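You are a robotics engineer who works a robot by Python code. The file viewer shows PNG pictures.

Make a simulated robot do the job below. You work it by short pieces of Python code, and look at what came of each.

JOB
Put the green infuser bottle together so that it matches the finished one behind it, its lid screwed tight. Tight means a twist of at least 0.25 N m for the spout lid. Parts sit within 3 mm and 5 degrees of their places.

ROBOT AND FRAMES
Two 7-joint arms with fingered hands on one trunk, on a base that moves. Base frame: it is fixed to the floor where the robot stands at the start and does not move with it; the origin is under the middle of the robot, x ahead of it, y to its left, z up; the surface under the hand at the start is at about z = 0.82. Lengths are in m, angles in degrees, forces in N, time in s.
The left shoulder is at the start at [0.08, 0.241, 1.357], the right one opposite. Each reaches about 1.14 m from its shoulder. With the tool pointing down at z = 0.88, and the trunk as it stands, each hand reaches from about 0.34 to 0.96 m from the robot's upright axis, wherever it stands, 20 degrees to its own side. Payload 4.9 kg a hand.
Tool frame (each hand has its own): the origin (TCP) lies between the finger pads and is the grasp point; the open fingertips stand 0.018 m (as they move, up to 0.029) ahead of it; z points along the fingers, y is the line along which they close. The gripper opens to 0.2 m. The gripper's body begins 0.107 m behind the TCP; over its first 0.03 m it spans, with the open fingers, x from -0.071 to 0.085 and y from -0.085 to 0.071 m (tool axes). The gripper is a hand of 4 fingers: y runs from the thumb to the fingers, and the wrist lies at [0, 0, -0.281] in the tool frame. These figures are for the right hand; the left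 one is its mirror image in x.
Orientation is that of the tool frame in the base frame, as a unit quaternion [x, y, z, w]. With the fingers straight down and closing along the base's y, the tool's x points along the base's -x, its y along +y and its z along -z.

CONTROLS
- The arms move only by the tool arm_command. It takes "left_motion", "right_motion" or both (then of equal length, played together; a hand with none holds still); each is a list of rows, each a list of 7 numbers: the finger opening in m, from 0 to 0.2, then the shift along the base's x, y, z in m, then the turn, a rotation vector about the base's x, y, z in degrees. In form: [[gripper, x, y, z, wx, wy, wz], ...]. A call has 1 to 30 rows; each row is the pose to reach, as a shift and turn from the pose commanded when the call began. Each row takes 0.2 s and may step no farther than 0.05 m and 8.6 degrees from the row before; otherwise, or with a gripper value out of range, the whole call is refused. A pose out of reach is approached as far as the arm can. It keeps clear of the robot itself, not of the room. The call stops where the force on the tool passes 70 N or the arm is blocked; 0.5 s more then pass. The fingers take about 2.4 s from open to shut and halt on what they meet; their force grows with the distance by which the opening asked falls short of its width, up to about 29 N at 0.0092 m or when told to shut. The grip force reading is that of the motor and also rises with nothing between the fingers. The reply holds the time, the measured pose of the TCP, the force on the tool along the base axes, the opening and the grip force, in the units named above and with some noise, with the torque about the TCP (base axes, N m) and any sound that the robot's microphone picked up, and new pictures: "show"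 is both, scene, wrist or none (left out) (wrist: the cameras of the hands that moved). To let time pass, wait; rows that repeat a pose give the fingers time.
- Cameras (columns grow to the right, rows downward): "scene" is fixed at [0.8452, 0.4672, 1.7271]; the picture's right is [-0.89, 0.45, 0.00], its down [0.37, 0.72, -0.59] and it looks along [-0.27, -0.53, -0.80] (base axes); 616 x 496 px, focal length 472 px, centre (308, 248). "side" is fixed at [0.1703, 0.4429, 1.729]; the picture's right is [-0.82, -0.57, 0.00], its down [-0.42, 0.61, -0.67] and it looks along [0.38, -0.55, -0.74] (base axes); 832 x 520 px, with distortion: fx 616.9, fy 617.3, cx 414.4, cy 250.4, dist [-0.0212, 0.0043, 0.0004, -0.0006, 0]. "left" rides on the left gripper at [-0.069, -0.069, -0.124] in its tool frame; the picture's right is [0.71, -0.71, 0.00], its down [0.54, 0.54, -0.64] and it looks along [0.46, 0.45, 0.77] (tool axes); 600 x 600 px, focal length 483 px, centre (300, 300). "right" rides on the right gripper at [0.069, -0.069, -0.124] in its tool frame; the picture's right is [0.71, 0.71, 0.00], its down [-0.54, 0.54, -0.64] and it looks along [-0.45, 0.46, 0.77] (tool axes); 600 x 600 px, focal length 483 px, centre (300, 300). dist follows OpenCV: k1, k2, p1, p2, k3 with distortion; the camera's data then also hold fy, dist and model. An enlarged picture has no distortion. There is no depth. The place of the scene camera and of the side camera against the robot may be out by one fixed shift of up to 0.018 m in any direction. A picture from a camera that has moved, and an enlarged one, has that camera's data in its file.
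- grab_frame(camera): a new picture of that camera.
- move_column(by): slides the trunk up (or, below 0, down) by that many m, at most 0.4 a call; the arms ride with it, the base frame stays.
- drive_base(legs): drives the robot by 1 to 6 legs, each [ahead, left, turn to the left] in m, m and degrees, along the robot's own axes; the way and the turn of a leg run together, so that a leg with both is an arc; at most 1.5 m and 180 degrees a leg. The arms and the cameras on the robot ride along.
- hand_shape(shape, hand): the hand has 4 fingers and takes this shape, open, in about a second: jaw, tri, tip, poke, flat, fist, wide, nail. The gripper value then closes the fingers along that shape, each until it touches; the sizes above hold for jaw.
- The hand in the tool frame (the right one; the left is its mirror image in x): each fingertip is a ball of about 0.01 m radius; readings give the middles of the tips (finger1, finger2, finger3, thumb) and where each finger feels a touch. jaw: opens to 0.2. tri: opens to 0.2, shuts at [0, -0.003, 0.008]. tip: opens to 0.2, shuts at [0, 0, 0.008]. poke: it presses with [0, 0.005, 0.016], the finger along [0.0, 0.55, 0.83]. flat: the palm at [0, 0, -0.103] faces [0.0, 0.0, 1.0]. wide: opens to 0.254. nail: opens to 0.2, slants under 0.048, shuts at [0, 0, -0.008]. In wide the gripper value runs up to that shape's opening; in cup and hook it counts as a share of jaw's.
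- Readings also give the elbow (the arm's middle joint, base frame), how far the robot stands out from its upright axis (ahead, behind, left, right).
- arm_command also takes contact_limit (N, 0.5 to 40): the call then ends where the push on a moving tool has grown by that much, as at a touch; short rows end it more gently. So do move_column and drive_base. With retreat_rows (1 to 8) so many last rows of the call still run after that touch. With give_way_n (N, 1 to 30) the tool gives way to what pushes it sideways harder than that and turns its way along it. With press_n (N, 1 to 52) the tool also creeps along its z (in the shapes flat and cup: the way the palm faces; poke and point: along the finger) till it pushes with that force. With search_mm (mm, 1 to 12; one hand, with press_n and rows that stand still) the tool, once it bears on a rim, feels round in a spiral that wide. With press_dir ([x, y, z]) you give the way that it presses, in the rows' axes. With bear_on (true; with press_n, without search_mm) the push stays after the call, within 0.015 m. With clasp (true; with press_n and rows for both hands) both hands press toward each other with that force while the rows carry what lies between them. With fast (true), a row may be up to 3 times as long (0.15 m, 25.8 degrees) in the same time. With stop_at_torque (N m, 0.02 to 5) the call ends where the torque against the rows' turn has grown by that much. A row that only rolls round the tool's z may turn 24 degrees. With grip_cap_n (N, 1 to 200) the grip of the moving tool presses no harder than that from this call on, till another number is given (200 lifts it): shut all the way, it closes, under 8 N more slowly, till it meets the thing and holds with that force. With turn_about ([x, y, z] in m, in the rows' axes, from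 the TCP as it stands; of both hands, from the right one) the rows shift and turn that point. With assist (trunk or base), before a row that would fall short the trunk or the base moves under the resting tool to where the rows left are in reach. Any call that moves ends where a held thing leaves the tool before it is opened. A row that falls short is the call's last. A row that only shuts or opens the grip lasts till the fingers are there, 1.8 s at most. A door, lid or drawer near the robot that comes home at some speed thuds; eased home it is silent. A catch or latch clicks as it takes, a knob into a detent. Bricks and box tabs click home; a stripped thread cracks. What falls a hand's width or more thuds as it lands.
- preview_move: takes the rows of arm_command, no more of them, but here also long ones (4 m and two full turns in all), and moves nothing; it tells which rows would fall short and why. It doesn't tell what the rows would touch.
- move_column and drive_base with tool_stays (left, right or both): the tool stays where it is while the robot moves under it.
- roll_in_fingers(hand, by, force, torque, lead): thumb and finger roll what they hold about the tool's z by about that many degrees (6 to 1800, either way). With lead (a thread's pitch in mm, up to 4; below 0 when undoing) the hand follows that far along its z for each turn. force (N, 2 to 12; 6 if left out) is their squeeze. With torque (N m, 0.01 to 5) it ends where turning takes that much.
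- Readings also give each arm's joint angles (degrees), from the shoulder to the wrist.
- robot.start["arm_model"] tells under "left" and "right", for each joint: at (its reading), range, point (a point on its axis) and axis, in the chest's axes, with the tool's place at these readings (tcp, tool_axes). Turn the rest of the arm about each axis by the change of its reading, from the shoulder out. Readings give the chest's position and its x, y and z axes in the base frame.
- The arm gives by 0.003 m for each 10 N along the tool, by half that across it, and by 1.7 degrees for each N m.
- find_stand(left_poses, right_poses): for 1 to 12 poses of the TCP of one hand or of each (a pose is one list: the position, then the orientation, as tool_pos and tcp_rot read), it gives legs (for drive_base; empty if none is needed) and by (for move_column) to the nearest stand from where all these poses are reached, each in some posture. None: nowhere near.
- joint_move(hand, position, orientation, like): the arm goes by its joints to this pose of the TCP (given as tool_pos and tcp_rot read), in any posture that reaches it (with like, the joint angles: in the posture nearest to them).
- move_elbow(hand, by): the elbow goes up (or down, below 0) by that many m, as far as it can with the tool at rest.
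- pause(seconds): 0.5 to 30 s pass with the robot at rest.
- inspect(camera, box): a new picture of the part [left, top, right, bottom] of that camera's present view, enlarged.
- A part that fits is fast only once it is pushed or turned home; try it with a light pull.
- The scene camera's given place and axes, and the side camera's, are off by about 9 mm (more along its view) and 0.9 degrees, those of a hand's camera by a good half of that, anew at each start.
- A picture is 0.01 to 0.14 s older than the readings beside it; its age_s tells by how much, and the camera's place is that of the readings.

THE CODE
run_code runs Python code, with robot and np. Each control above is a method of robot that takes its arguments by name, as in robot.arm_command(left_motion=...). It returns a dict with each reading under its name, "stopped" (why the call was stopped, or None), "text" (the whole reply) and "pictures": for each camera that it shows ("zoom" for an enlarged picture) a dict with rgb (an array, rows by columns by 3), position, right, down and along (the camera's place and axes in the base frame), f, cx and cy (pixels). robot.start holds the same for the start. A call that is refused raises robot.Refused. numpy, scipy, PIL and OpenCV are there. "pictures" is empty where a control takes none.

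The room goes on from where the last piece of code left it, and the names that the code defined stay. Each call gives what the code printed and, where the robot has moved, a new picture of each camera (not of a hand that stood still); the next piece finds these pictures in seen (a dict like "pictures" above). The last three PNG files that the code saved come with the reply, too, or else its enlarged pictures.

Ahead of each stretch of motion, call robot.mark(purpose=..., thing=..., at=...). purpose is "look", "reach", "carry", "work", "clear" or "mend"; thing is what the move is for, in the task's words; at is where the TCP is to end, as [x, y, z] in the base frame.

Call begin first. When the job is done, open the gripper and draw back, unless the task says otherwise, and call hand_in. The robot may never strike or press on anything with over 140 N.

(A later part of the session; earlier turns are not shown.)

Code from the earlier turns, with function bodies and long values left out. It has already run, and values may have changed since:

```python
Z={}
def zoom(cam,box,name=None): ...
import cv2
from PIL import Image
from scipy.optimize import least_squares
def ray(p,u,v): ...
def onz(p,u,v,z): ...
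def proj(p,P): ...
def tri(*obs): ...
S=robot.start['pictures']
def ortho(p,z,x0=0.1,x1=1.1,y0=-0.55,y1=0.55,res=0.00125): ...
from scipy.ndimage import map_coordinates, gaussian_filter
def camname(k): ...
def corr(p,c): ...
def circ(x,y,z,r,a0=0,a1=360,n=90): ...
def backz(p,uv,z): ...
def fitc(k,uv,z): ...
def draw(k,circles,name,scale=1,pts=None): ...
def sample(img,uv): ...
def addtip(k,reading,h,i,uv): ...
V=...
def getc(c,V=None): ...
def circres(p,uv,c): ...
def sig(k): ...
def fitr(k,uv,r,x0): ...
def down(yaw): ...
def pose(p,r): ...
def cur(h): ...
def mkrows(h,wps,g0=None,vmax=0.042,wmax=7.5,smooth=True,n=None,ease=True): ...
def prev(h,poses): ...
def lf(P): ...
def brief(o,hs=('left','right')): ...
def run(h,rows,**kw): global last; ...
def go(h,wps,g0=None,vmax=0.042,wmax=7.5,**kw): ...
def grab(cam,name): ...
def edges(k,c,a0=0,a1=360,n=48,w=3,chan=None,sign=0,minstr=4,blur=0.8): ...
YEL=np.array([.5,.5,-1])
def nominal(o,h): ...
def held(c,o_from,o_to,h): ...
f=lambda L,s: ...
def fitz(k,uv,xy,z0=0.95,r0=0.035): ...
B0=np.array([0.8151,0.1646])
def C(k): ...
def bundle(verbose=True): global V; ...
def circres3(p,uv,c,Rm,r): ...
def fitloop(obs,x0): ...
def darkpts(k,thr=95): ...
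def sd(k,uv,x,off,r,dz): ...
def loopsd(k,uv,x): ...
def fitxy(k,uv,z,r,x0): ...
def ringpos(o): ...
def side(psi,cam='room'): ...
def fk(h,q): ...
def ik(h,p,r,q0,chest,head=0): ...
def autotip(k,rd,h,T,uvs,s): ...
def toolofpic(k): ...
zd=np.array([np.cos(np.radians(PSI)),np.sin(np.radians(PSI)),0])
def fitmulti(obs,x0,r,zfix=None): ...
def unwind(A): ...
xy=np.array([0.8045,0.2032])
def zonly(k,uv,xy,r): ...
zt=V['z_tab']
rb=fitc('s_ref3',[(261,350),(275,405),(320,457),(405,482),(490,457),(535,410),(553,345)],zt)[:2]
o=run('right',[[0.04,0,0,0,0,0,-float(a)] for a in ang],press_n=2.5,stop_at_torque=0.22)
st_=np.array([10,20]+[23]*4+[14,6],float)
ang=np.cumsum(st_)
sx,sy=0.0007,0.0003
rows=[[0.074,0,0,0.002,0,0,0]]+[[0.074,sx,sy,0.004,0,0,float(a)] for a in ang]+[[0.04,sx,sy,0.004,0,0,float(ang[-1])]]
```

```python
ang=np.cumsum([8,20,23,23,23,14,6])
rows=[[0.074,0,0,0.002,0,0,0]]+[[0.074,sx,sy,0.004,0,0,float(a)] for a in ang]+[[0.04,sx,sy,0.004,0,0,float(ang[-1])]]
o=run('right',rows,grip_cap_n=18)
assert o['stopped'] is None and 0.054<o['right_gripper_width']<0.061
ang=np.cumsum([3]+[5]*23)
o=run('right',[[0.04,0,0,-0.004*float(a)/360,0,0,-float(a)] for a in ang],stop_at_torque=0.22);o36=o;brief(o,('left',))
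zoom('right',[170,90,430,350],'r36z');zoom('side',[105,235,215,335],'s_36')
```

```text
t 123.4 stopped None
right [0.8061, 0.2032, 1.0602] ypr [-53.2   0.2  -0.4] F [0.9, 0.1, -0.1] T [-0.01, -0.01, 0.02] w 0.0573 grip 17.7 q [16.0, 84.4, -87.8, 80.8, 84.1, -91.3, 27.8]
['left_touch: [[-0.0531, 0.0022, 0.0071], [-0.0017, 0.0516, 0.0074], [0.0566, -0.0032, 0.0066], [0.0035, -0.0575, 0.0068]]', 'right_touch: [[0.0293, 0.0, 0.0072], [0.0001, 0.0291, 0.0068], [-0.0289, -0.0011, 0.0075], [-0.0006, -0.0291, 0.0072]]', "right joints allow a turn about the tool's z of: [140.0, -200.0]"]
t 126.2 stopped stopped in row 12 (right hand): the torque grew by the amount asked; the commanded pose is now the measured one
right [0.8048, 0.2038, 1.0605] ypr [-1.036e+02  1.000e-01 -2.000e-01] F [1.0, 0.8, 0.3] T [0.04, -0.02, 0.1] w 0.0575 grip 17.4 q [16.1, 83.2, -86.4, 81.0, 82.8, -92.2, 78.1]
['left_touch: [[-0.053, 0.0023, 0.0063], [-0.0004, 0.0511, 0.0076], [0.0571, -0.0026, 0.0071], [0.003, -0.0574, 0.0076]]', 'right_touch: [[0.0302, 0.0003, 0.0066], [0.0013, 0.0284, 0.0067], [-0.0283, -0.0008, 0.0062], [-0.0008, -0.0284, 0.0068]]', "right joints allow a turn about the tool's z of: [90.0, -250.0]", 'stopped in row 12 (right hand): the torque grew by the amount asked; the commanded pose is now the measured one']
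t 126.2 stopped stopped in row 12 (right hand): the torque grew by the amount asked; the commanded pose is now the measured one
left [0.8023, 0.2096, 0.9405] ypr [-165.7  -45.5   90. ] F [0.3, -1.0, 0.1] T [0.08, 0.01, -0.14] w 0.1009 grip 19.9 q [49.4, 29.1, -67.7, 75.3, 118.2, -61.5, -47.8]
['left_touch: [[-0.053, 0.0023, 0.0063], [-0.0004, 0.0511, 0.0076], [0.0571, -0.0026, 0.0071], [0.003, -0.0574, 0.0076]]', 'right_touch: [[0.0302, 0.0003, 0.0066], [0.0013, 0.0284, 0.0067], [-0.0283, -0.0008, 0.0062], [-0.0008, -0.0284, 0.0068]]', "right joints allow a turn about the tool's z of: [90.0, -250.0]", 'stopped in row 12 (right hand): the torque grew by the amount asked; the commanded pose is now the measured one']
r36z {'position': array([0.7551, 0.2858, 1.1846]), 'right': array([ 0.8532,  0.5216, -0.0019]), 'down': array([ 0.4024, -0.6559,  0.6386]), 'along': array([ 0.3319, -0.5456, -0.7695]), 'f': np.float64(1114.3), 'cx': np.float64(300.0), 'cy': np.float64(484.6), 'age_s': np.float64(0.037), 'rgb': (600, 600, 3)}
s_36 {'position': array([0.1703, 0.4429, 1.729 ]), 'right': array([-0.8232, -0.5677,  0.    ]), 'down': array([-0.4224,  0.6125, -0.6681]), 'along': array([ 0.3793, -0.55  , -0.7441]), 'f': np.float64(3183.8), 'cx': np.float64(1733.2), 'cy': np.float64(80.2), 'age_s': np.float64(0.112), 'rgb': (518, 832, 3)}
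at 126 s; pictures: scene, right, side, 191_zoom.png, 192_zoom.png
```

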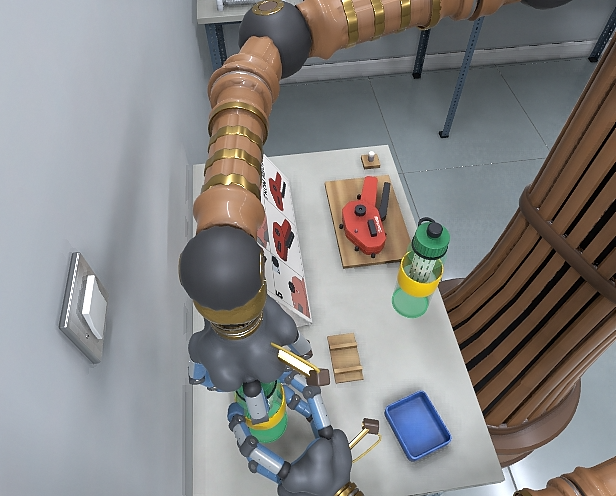

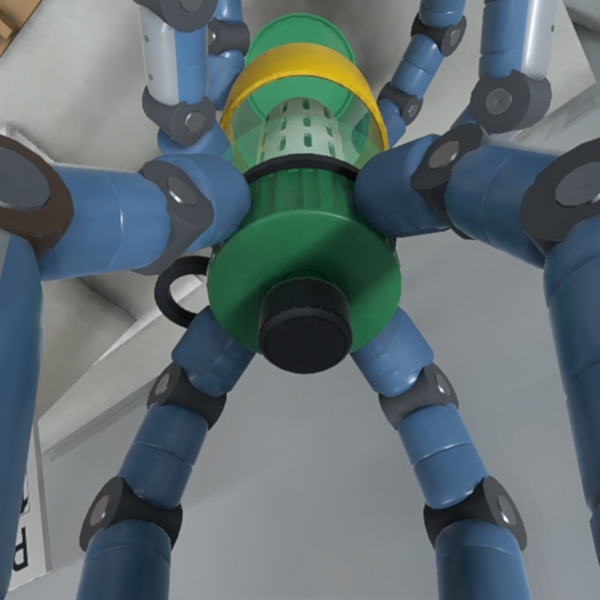

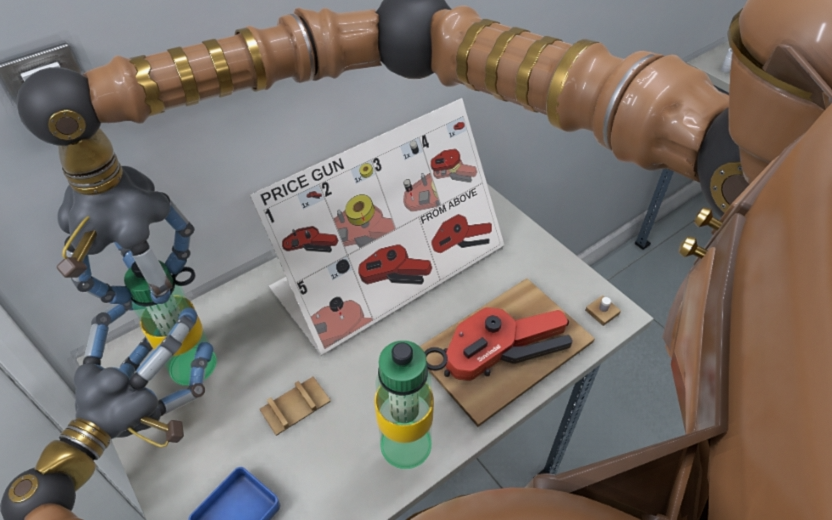

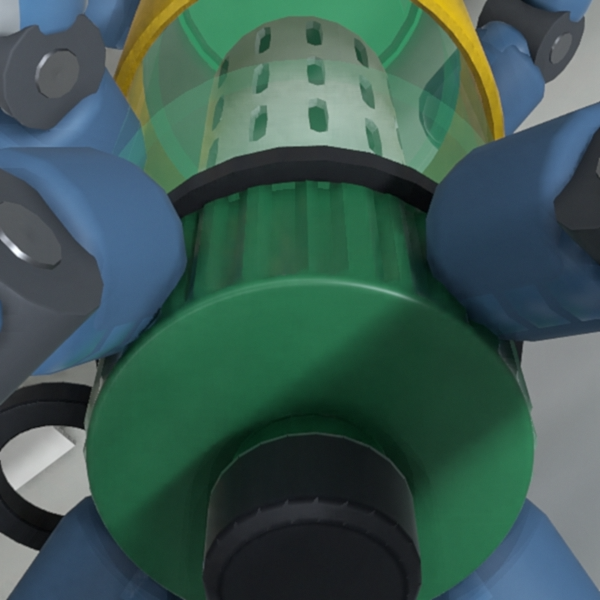

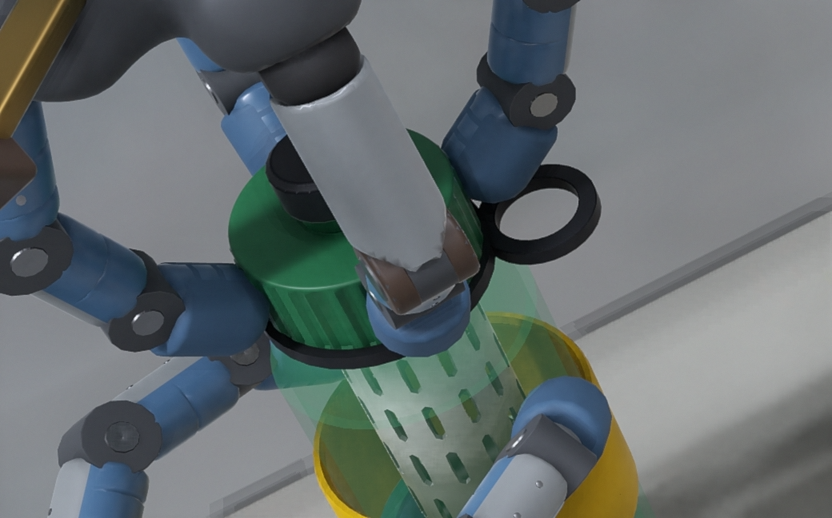

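```python
rows=[[0.04,0,0,0,0,0,-float(a)] for a in[1,2,3,4,5,5,5]]
o=run('right',rows,stop_at_torque=0.34);o37=o;brief(o,('left',))
```

```text
t 128.8 stopped stopped in row 7 (right hand): the torque grew by the amount asked; the commanded pose is now the measured one
right [0.804, 0.2044, 1.0603] ypr [-1.071e+02  1.000e-01 -3.000e-01] F [-0.5, -0.2, -0.3] T [-0.03, -0.01, 0.38] w 0.0575 grip 17.8 q [16.0, 82.9, -86.1, 81.0, 82.5, -92.6, 81.7]
['left_touch: [[-0.0527, 0.0021, 0.0063], [-0.001, 0.0521, 0.0072], [0.0569, -0.0037, 0.0068], [0.0025, -0.0572, 0.0065]]', 'right_touch: [[0.0295, 0.001, 0.0065], [0.0001, 0.0296, 0.0071], [-0.029, -0.0011, 0.007], [-0.0017, -0.0289, 0.0072]]', "right joints allow a turn about the tool's z of: [90.0, -250.0]", 'stopped in row 7 (right hand): the torque grew by the amount asked; the commanded pose is now the measured one']
t 128.8 stopped stopped in row 7 (right hand): the torque grew by the amount asked; the commanded pose is now the measured one
left [0.8026, 0.2102, 0.9403] ypr [-166.6  -45.3   89.8] F [-0.2, 0.3, 0.8] T [0.05, -0.06, -0.36] w 0.1008 grip 20.5 q [48.7, 29.8, -67.4, 74.3, 118.8, -62.6, -48.2]
['left_touch: [[-0.0527, 0.0021, 0.0063], [-0.001, 0.0521, 0.0072], [0.0569, -0.0037, 0.0068], [0.0025, -0.0572, 0.0065]]', 'right_touch: [[0.0295, 0.001, 0.0065], [0.0001, 0.0296, 0.0071], [-0.029, -0.0011, 0.007], [-0.0017, -0.0289, 0.0072]]', "right joints allow a turn about the tool's z of: [90.0, -250.0]", 'stopped in row 7 (right hand): the torque grew by the amount asked; the commanded pose is now the measured one']
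at 129 s; pictures: scene, right, side
```

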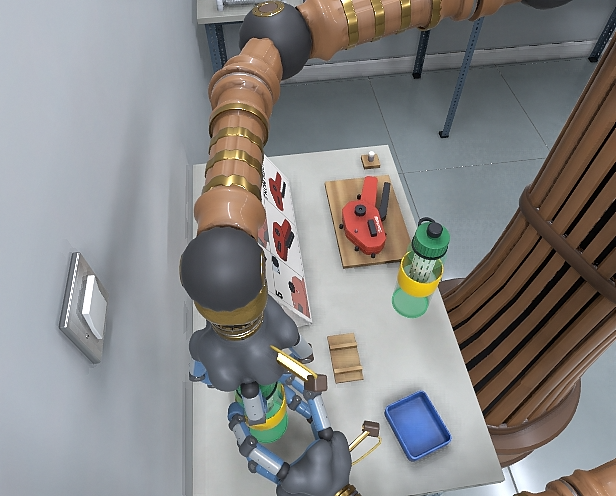

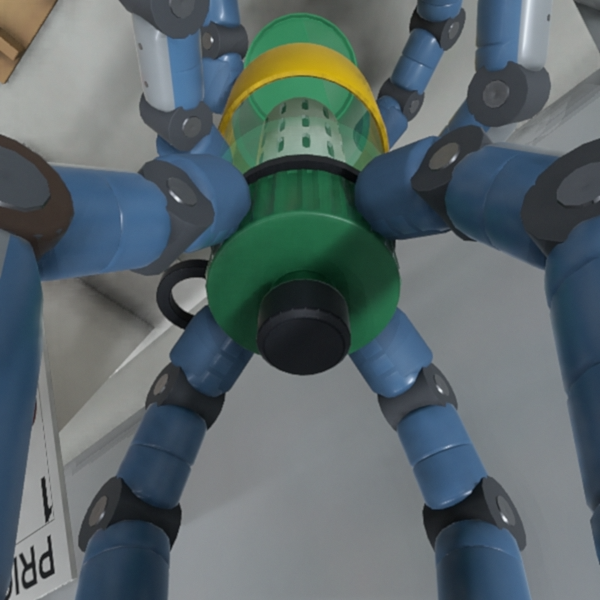

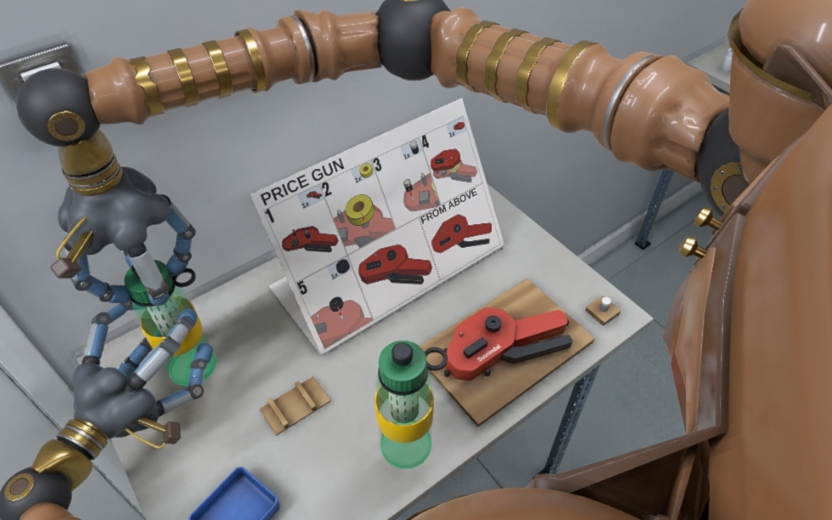

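```python
p,r=cur('right')
robot.mark(purpose='clear',thing='spout lid',at=[0.63,0.02,1.24])
rows=[[0.08,0,0,0,0,0,0]]+mkrows('right',[([p[0],p[1],1.115],r,0.09),([p[0]-0.03,p[1]-0.025,1.18],down(-100),0.11),([0.63,0.02,1.24],down(-80),0.14)],g0=0.08,vmax=0.036)
o=run('right',rows);brief(o,('left',))
assert o['stopped'] is None
p,r=cur('left')
end=p-0.15*zd+[-0.01,0,0.04]
robot.mark(purpose='clear',thing='bottle body',at=[float(x) for x in end])
rows=[[0.125,0,0,0,0,0,0],[0.155,0,0,0,0,0,0]]+mkrows('left',[(p-0.07*zd,r,0.155),(end,r,0.155)],g0=0.155,vmax=0.03)
o=run('left',rows);o38=o
zoom('side',[115,235,235,390],'s_38');zoom('scene',[210,330,310,450],'c_38');zoom('scene',[380,210,480,330],'c_ref')
```

```text
t 133.5 stopped None
right [0.6289, 0.0199, 1.2398] ypr [-80.9   0.   -0.2] F [0.2, -0.1, -0.2] T [0.0, 0.01, 0.02] w 0.1384 grip 0.0 q [46.7, 98.8, -76.1, 119.4, 104.5, -97.5, 65.8]
['left_touch: [[-0.0527, 0.0018, 0.0072], [-0.0024, 0.0518, 0.0066], [0.0568, -0.0029, 0.007], [0.0034, -0.0572, 0.0071]]', "right joints allow a turn about the tool's z of: [110.0, -240.0]"]
t 133.5 stopped None
left [0.8028, 0.2088, 0.9419] ypr [-165.8  -45.4   89.8] F [-1.0, 0.7, -1.0] T [0.07, 0.01, -0.02] w 0.1009 grip 19.7 q [49.1, 29.5, -67.5, 75.0, 118.4, -61.9, -47.7]
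['left_touch: [[-0.0527, 0.0018, 0.0072], [-0.0024, 0.0518, 0.0066], [0.0568, -0.0029, 0.007], [0.0034, -0.0572, 0.0071]]', "right joints allow a turn about the tool's z of: [110.0, -240.0]"]
t 142.1 stopped None
left [0.7541, 0.3511, 0.9801] ypr [-166.1  -45.4   90.1] F [0.1, 0.0, 0.1] T [-0.03, 0.02, -0.01] w 0.1512 grip 0.0 q [67.8, 29.2, -69.8, 82.5, 116.5, -75.2, -41.7]
["left joints allow a turn about the tool's z of: [130.0, -240.0]"]
s_38 {'position': array([0.1703, 0.4429, 1.729 ]), 'right': array([-0.8232, -0.5677,  0.    ]), 'down': array([-0.4224,  0.6125, -0.6681]), 'along': array([ 0.3793, -0.55  , -0.7441]), 'f': np.float64(2054.7), 'cx': np.float64(1216.1), 'cy': np.float64(51.4), 'age_s': np.float64(0.083), 'rgb': (518, 832, 3)}
c_38 {'position': array([0.8452, 0.4672, 1.7271]), 'right': array([-0.8909,  0.4542,  0.    ]), 'down': array([ 0.3656,  0.7171, -0.5934]), 'along': array([-0.2695, -0.5287, -0.8049]), 'f': np.float64(1950.0), 'cx': np.float64(506.4), 'cy': np.float64(-338.9), 'age_s': np.float64(0.089), 'rgb': (496, 616, 3)}
c_ref {'position': array([0.8452, 0.4672, 1.7271]), 'right': array([-0.8909,  0.4542,  0.    ]), 'down': array([ 0.3656,  0.7171, -0.5934]), 'along': array([-0.2695, -0.5287, -0.8049]), 'f': np.float64(1950.0), 'cx': np.float64(-196.3), 'cy': np.float64(157.1), 'age_s': np.float64(0.089), 'rgb': (496, 616, 3)}
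at 142 s; pictures: scene, right, left, side, 198_zoom.png, 199_zoom.png, 200_zoom.png
```

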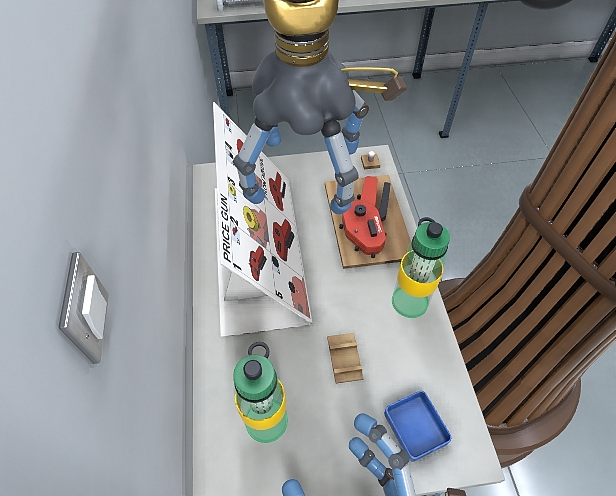

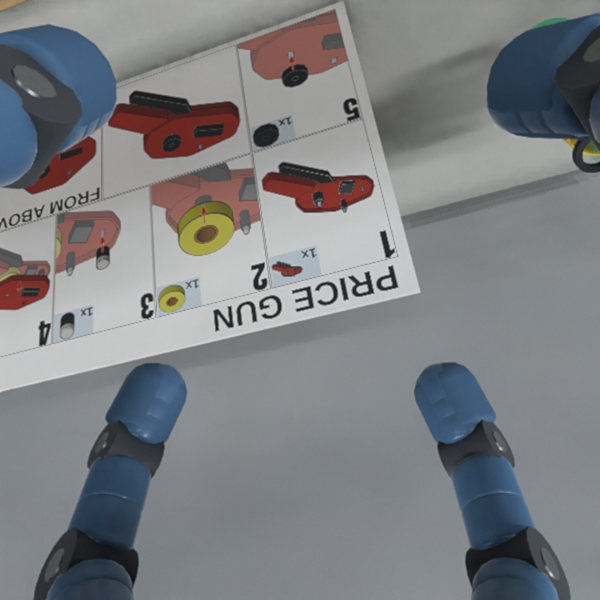

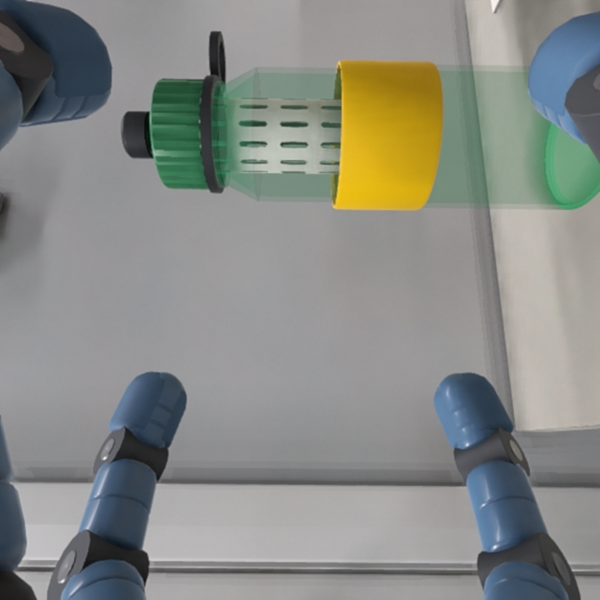

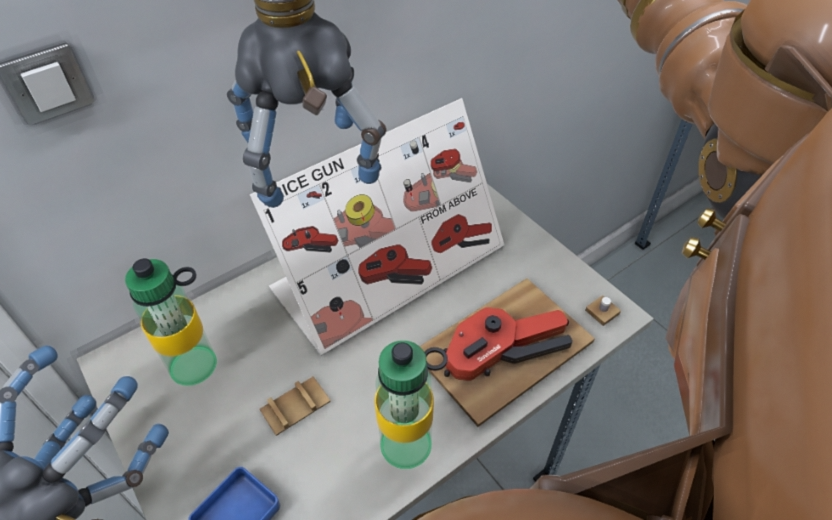

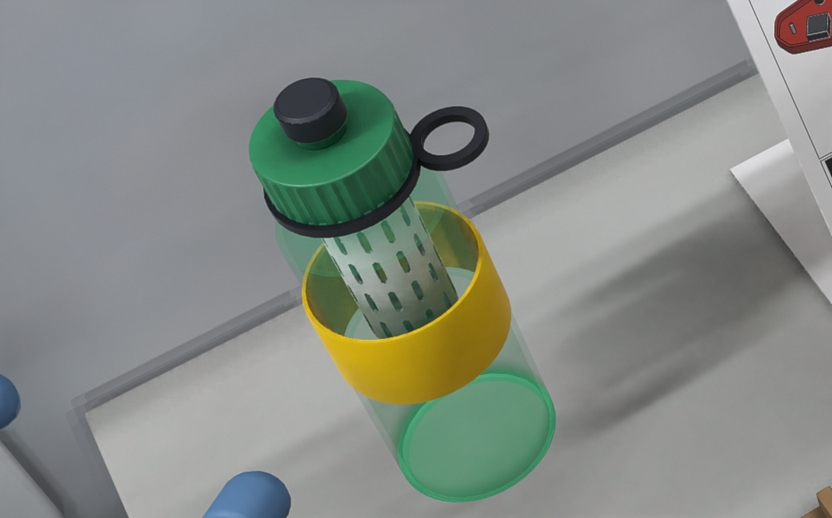

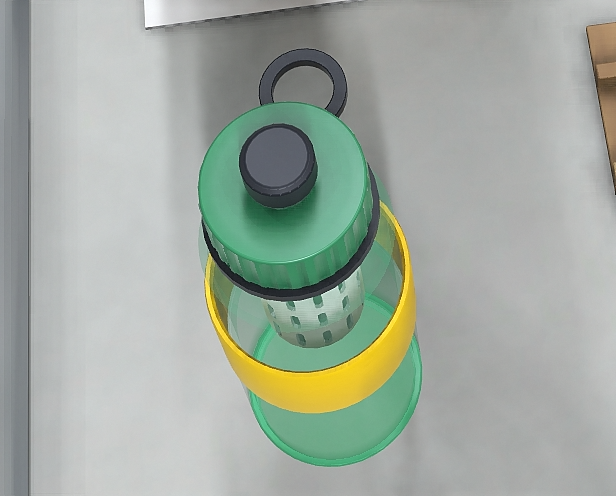

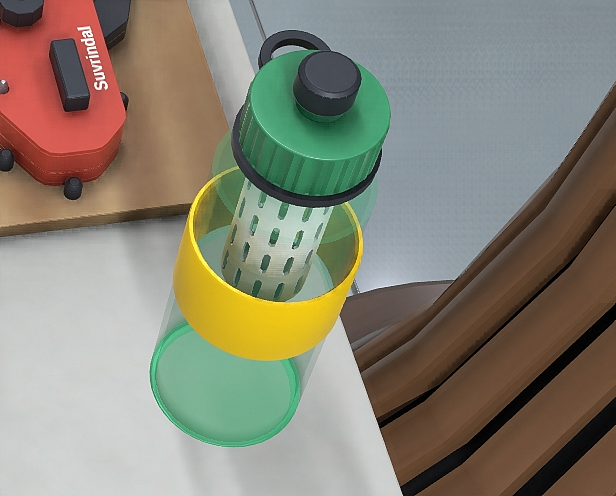

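```python
zt=V['z_tab']
def two(a,b,r,x0): return fitmulti([(a[0],a[1],None),(b[0],b[1],None)],x0,r)[0]
ours={'bottom':two(('s_38',[(400,465),(420,491),(462,501),(510,489),(543,460),(556,420)]),('c_38',[(251,400),(275,445),(335,466),(390,445),(418,405),(422,370)]),.0386,[.804,.203,zt]),
'sleeve':two(('s_38',[(302,290),(320,325),(370,340),(420,329),(462,295),(481,245),(465,215),(430,202)]),('c_38',[(205,285),(222,335),(260,366),(305,373),(360,356),(398,312),(411,260),(390,208)]),.0398,[.804,.203,.967]),
'lid':two(('s_38',[(250,148),(265,175),(305,186),(350,174),(385,145),(394,115),(378,90),(345,80)]),('c_38',[(198,190),(215,238),(275,262),(335,243),(365,195),(355,140),(320,110),(285,102),(235,117),(207,150)]),.0294,[.804,.203,1.065]),
'ring':two(('s_38',[(412,135),(430,113),(460,106),(482,114),(488,130)]),('c_38',[(259,92),(272,62),(303,48),(335,60),(347,88)]),.0163,[.78,.16,1.038])}
ref={'bottom':two(('s_ref3',[(261,350),(275,405),(320,457),(405,482),(490,457),(535,410),(553,345)]),('c_ref',[(150,375),(165,418),(200,441),(235,446),(275,431),(298,400)]),.0386,[.427,.11,zt]),
'sleeve':two(('s_ref3',[(227,90),(240,150),(290,208),(397,237),(500,208),(550,150),(566,90)]),('c_ref',[(189,225),(200,262),(235,291),(285,303),(330,292),(358,262),(362,235),(205,185)]),.0398,[.427,.11,.967]),
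'lid':two(('s_ref2',[(242,160),(270,92),(320,61),(365,54),(430,70),(475,115),(487,160),(450,232),(365,262),(280,232)]),('c_ref',[(250,98),(265,132),(300,155),(335,159),(372,145),(390,115),(380,82),(275,58)]),.0294,[.427,.11,1.065]),
'ring':two(('s_ref2',[(480,112),(500,95),(532,88),(575,103),(596,145)]),('c_ref',[(258,60),(268,38),(292,29),(318,35),(330,48)]),.0163,[.405,.07,1.038])}
for nm,d in[('ours',ours),('ref',ref)]:
    b=d['bottom'];print(nm,b,{k:np.round((v-b)*1000,1).tolist() for k,v in d.items() if k!='bottom'},'loop dir',np.degrees(np.arctan2(*(d['ring']-d['lid'])[[1,0]])))
print('moved from start',np.linalg.norm(ours['bottom'][:2]-B0))
a=S['side']['rgb'];b=robot.grab_frame(camera='side')['pictures']['side']['rgb']
Image.fromarray(np.clip(np.abs(a.astype(int)-b.astype(int))*3,0,255).astype(np.uint8)).save('d.png')
zoom('left',[100,10,300,210],'l_end');Image.fromarray(Z['l_end']['rgb']).save('e.png')
```

```text
ours [0.8032 0.2024 0.8265] {'sleeve': [0.1, -0.7, 143.3], 'lid': [0.9, -0.8, 238.5], 'ring': [-21.7, -40.5, 212.7]} loop dir -119.65154044085915
ref [0.4263 0.112  0.8274] {'sleeve': [-0.1, -0.2, 140.9], 'lid': [0.2, -0.2, 239.7], 'ring': [-22.4, -39.7, 213.7]} loop dir -119.77611366207613
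moved from start 0.03962890359321086
l_end {'position': array([0.6307, 0.4478, 0.9817]), 'right': array([-5.e-03, -9.e-04, -1.e+00]), 'down': array([ 0.589 ,  0.8082, -0.0037]), 'along': array([ 0.8082, -0.589 , -0.0035]), 'f': np.float64(1448.6), 'cx': np.float64(600.0), 'cy': np.float64(870.0), 'age_s': np.float64(0.028), 'rgb': (600, 600, 3)}
at 142 s; pictures: d.png, e.png
```

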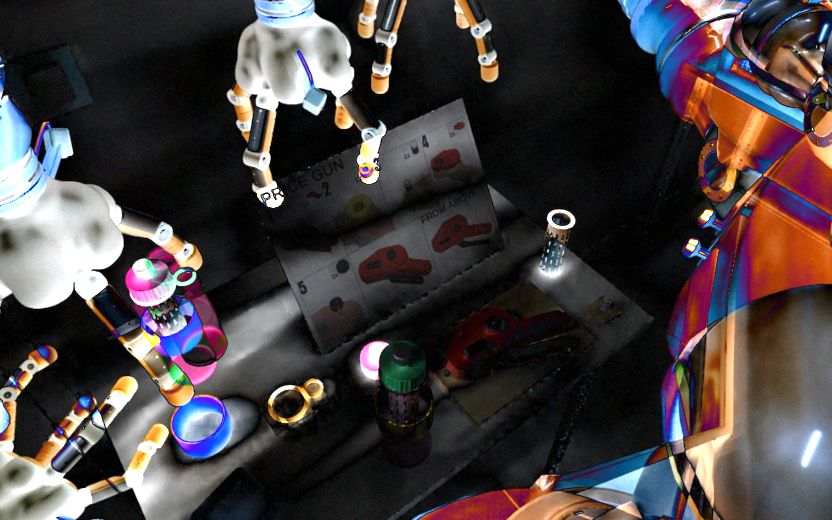

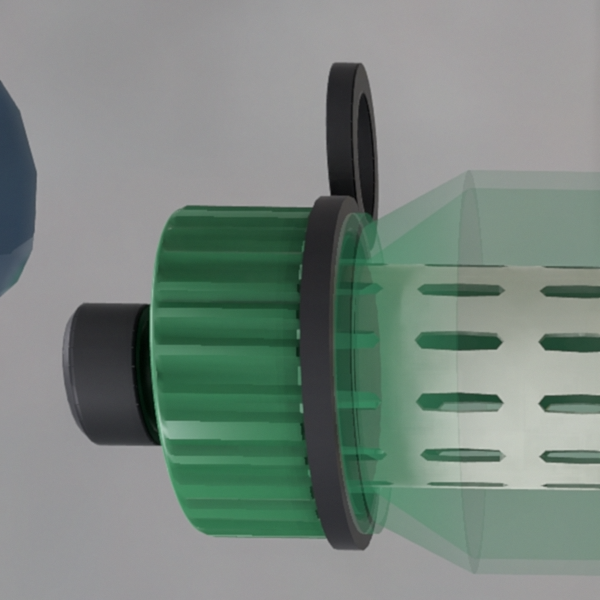

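```python
zoom('left',[380,150,480,250],'l_led');zoom('left',[320,40,470,190],'l_led2')
zoom('side',[135,285,215,365],'s_39');zoom('side',[365,375,445,455],'s_ref4');zoom('scene',[225,370,300,440],'c_39');zoom('scene',[385,242,460,312],'c_ref4')
def sleeve_fit(ks,xy):
    out={}
    pts={}
    for k in ks:
        img=Z[k]['rgb'].astype(float);y=gaussian_filter(img@YEL,0.7)
        up=cv2.resize(y,None,fx=3,fy=3);cs_,_=cv2.findContours((up>55).astype(np.uint8),cv2.RETR_EXTERNAL,cv2.CHAIN_APPROX_NONE)
        pts[k]=(np.concatenate([c[:,0] for c in cs_ if len(c)>300])[::6]+.5)/3
    return pts
res={}
for nm,ks,d in[('ours',['s_39','c_39'],ours),('ref',['s_ref4','c_ref4'],ref)]:
    pts=sleeve_fit(ks,None);b=d['bottom']
    for k in ks:
        p=C(k);cam=p['position'][:2]-b[:2];cam/=np.linalg.norm(cam);o_=[]
        for z0,sg in[(b[2]+0.092,1),(b[2]+0.141,-1)]:
            P=backz(p,pts[k],z0);dd=P[:,:2]-b[:2];rr=np.linalg.norm(dd,axis=1)
            m=(np.abs(rr-.04)<.003)&(sg*(dd@cam)/rr>0.45)
            o_.append((int(m.sum()),round((zonly(k,pts[k][m],b[:2],.040)-b[2])*1000,1) if m.sum()>8 else None))
        print(nm,k,'bottom edge, top edge',o_)
Image.fromarray(Z['l_led']['rgb']).save('a.png');Image.fromarray(Z['l_led2']['rgb']).save('b.png')
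Image.fromarray(np.concatenate([Z['s_39']['rgb'][:,130:700],Z['s_ref4']['rgb'][:,130:700]],1)).save('c.png')
```

```text
l_led {'position': array([0.6307, 0.4478, 0.9817]), 'right': array([-5.e-03, -9.e-04, -1.e+00]), 'down': array([ 0.589 ,  0.8082, -0.0037]), 'along': array([ 0.8082, -0.589 , -0.0035]), 'f': np.float64(2897.2), 'cx': np.float64(-480.0), 'cy': np.float64(900.0), 'age_s': np.float64(0.028), 'rgb': (600, 600, 3)}
l_led2 {'position': array([0.6307, 0.4478, 0.9817]), 'right': array([-5.e-03, -9.e-04, -1.e+00]), 'down': array([ 0.589 ,  0.8082, -0.0037]), 'along': array([ 0.8082, -0.589 , -0.0035]), 'f': np.float64(1931.5), 'cx': np.float64(-80.0), 'cy': np.float64(1040.0), 'age_s': np.float64(0.028), 'rgb': (600, 600, 3)}
s_39 {'position': array([0.1703, 0.4429, 1.729 ]), 'right': array([-0.8232, -0.5677,  0.    ]), 'down': array([-0.4224,  0.6125, -0.6681]), 'along': array([ 0.3793, -0.55  , -0.7441]), 'f': np.float64(3983.2), 'cx': np.float64(1966.1), 'cy': np.float64(-223.6), 'age_s': np.float64(0.083), 'rgb': (518, 832, 3)}
s_ref4 {'position': array([0.1703, 0.4429, 1.729 ]), 'right': array([-0.8232, -0.5677,  0.    ]), 'down': array([-0.4224,  0.6125, -0.6681]), 'along': array([ 0.3793, -0.55  , -0.7441]), 'f': np.float64(3983.2), 'cx': np.float64(476.3), 'cy': np.float64(-804.6), 'age_s': np.float64(0.083), 'rgb': (518, 832, 3)}
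c_39 {'position': array([0.8452, 0.4672, 1.7271]), 'right': array([-0.8909,  0.4542,  0.    ]), 'down': array([ 0.3656,  0.7171, -0.5934]), 'along': array([-0.2695, -0.5287, -0.8049]), 'f': np.float64(3342.8), 'cx': np.float64(630.4), 'cy': np.float64(-864.5), 'age_s': np.float64(0.089), 'rgb': (496, 616, 3)}
c_ref4 {'position': array([0.8452, 0.4672, 1.7271]), 'right': array([-0.8909,  0.4542,  0.    ]), 'down': array([ 0.3656,  0.7171, -0.5934]), 'along': array([-0.2695, -0.5287, -0.8049]), 'f': np.float64(3342.8), 'cx': np.float64(-503.3), 'cy': np.float64(42.5), 'age_s': np.float64(0.089), 'rgb': (496, 616, 3)}
ours s_39 bottom edge, top edge [(164, np.float64(91.9)), (146, np.float64(202.5))]
ours c_39 bottom edge, top edge [(169, np.float64(92.3)), (16, np.float64(265.5))]
ref s_ref4 bottom edge, top edge [(177, np.float64(92.3)), (32, np.float64(225.2))]
ref c_ref4 bottom edge, top edge [(140, np.float64(91.0)), (74, np.float64(211.8))]
at 142 s; pictures: a.png, b.png, c.png
```

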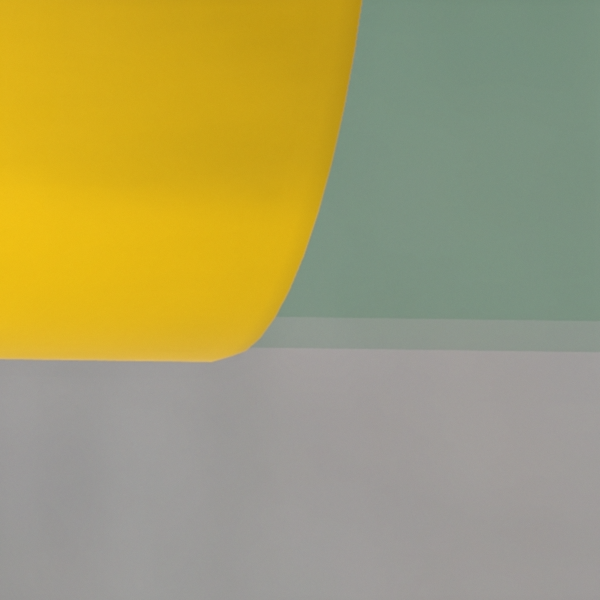

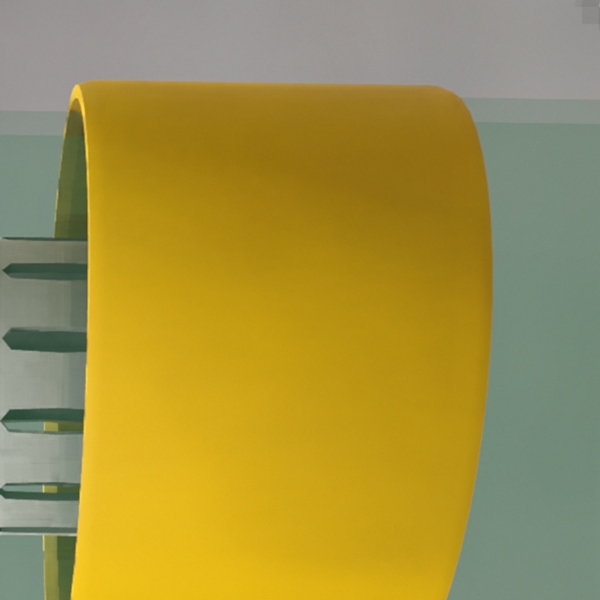

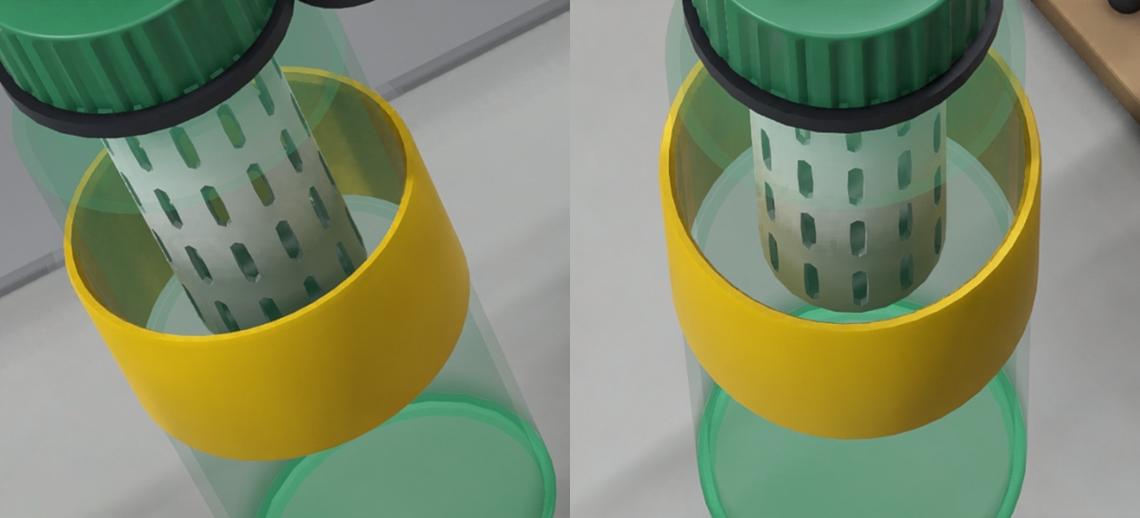

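Request:
hand_in()

```text
Handed in.
```

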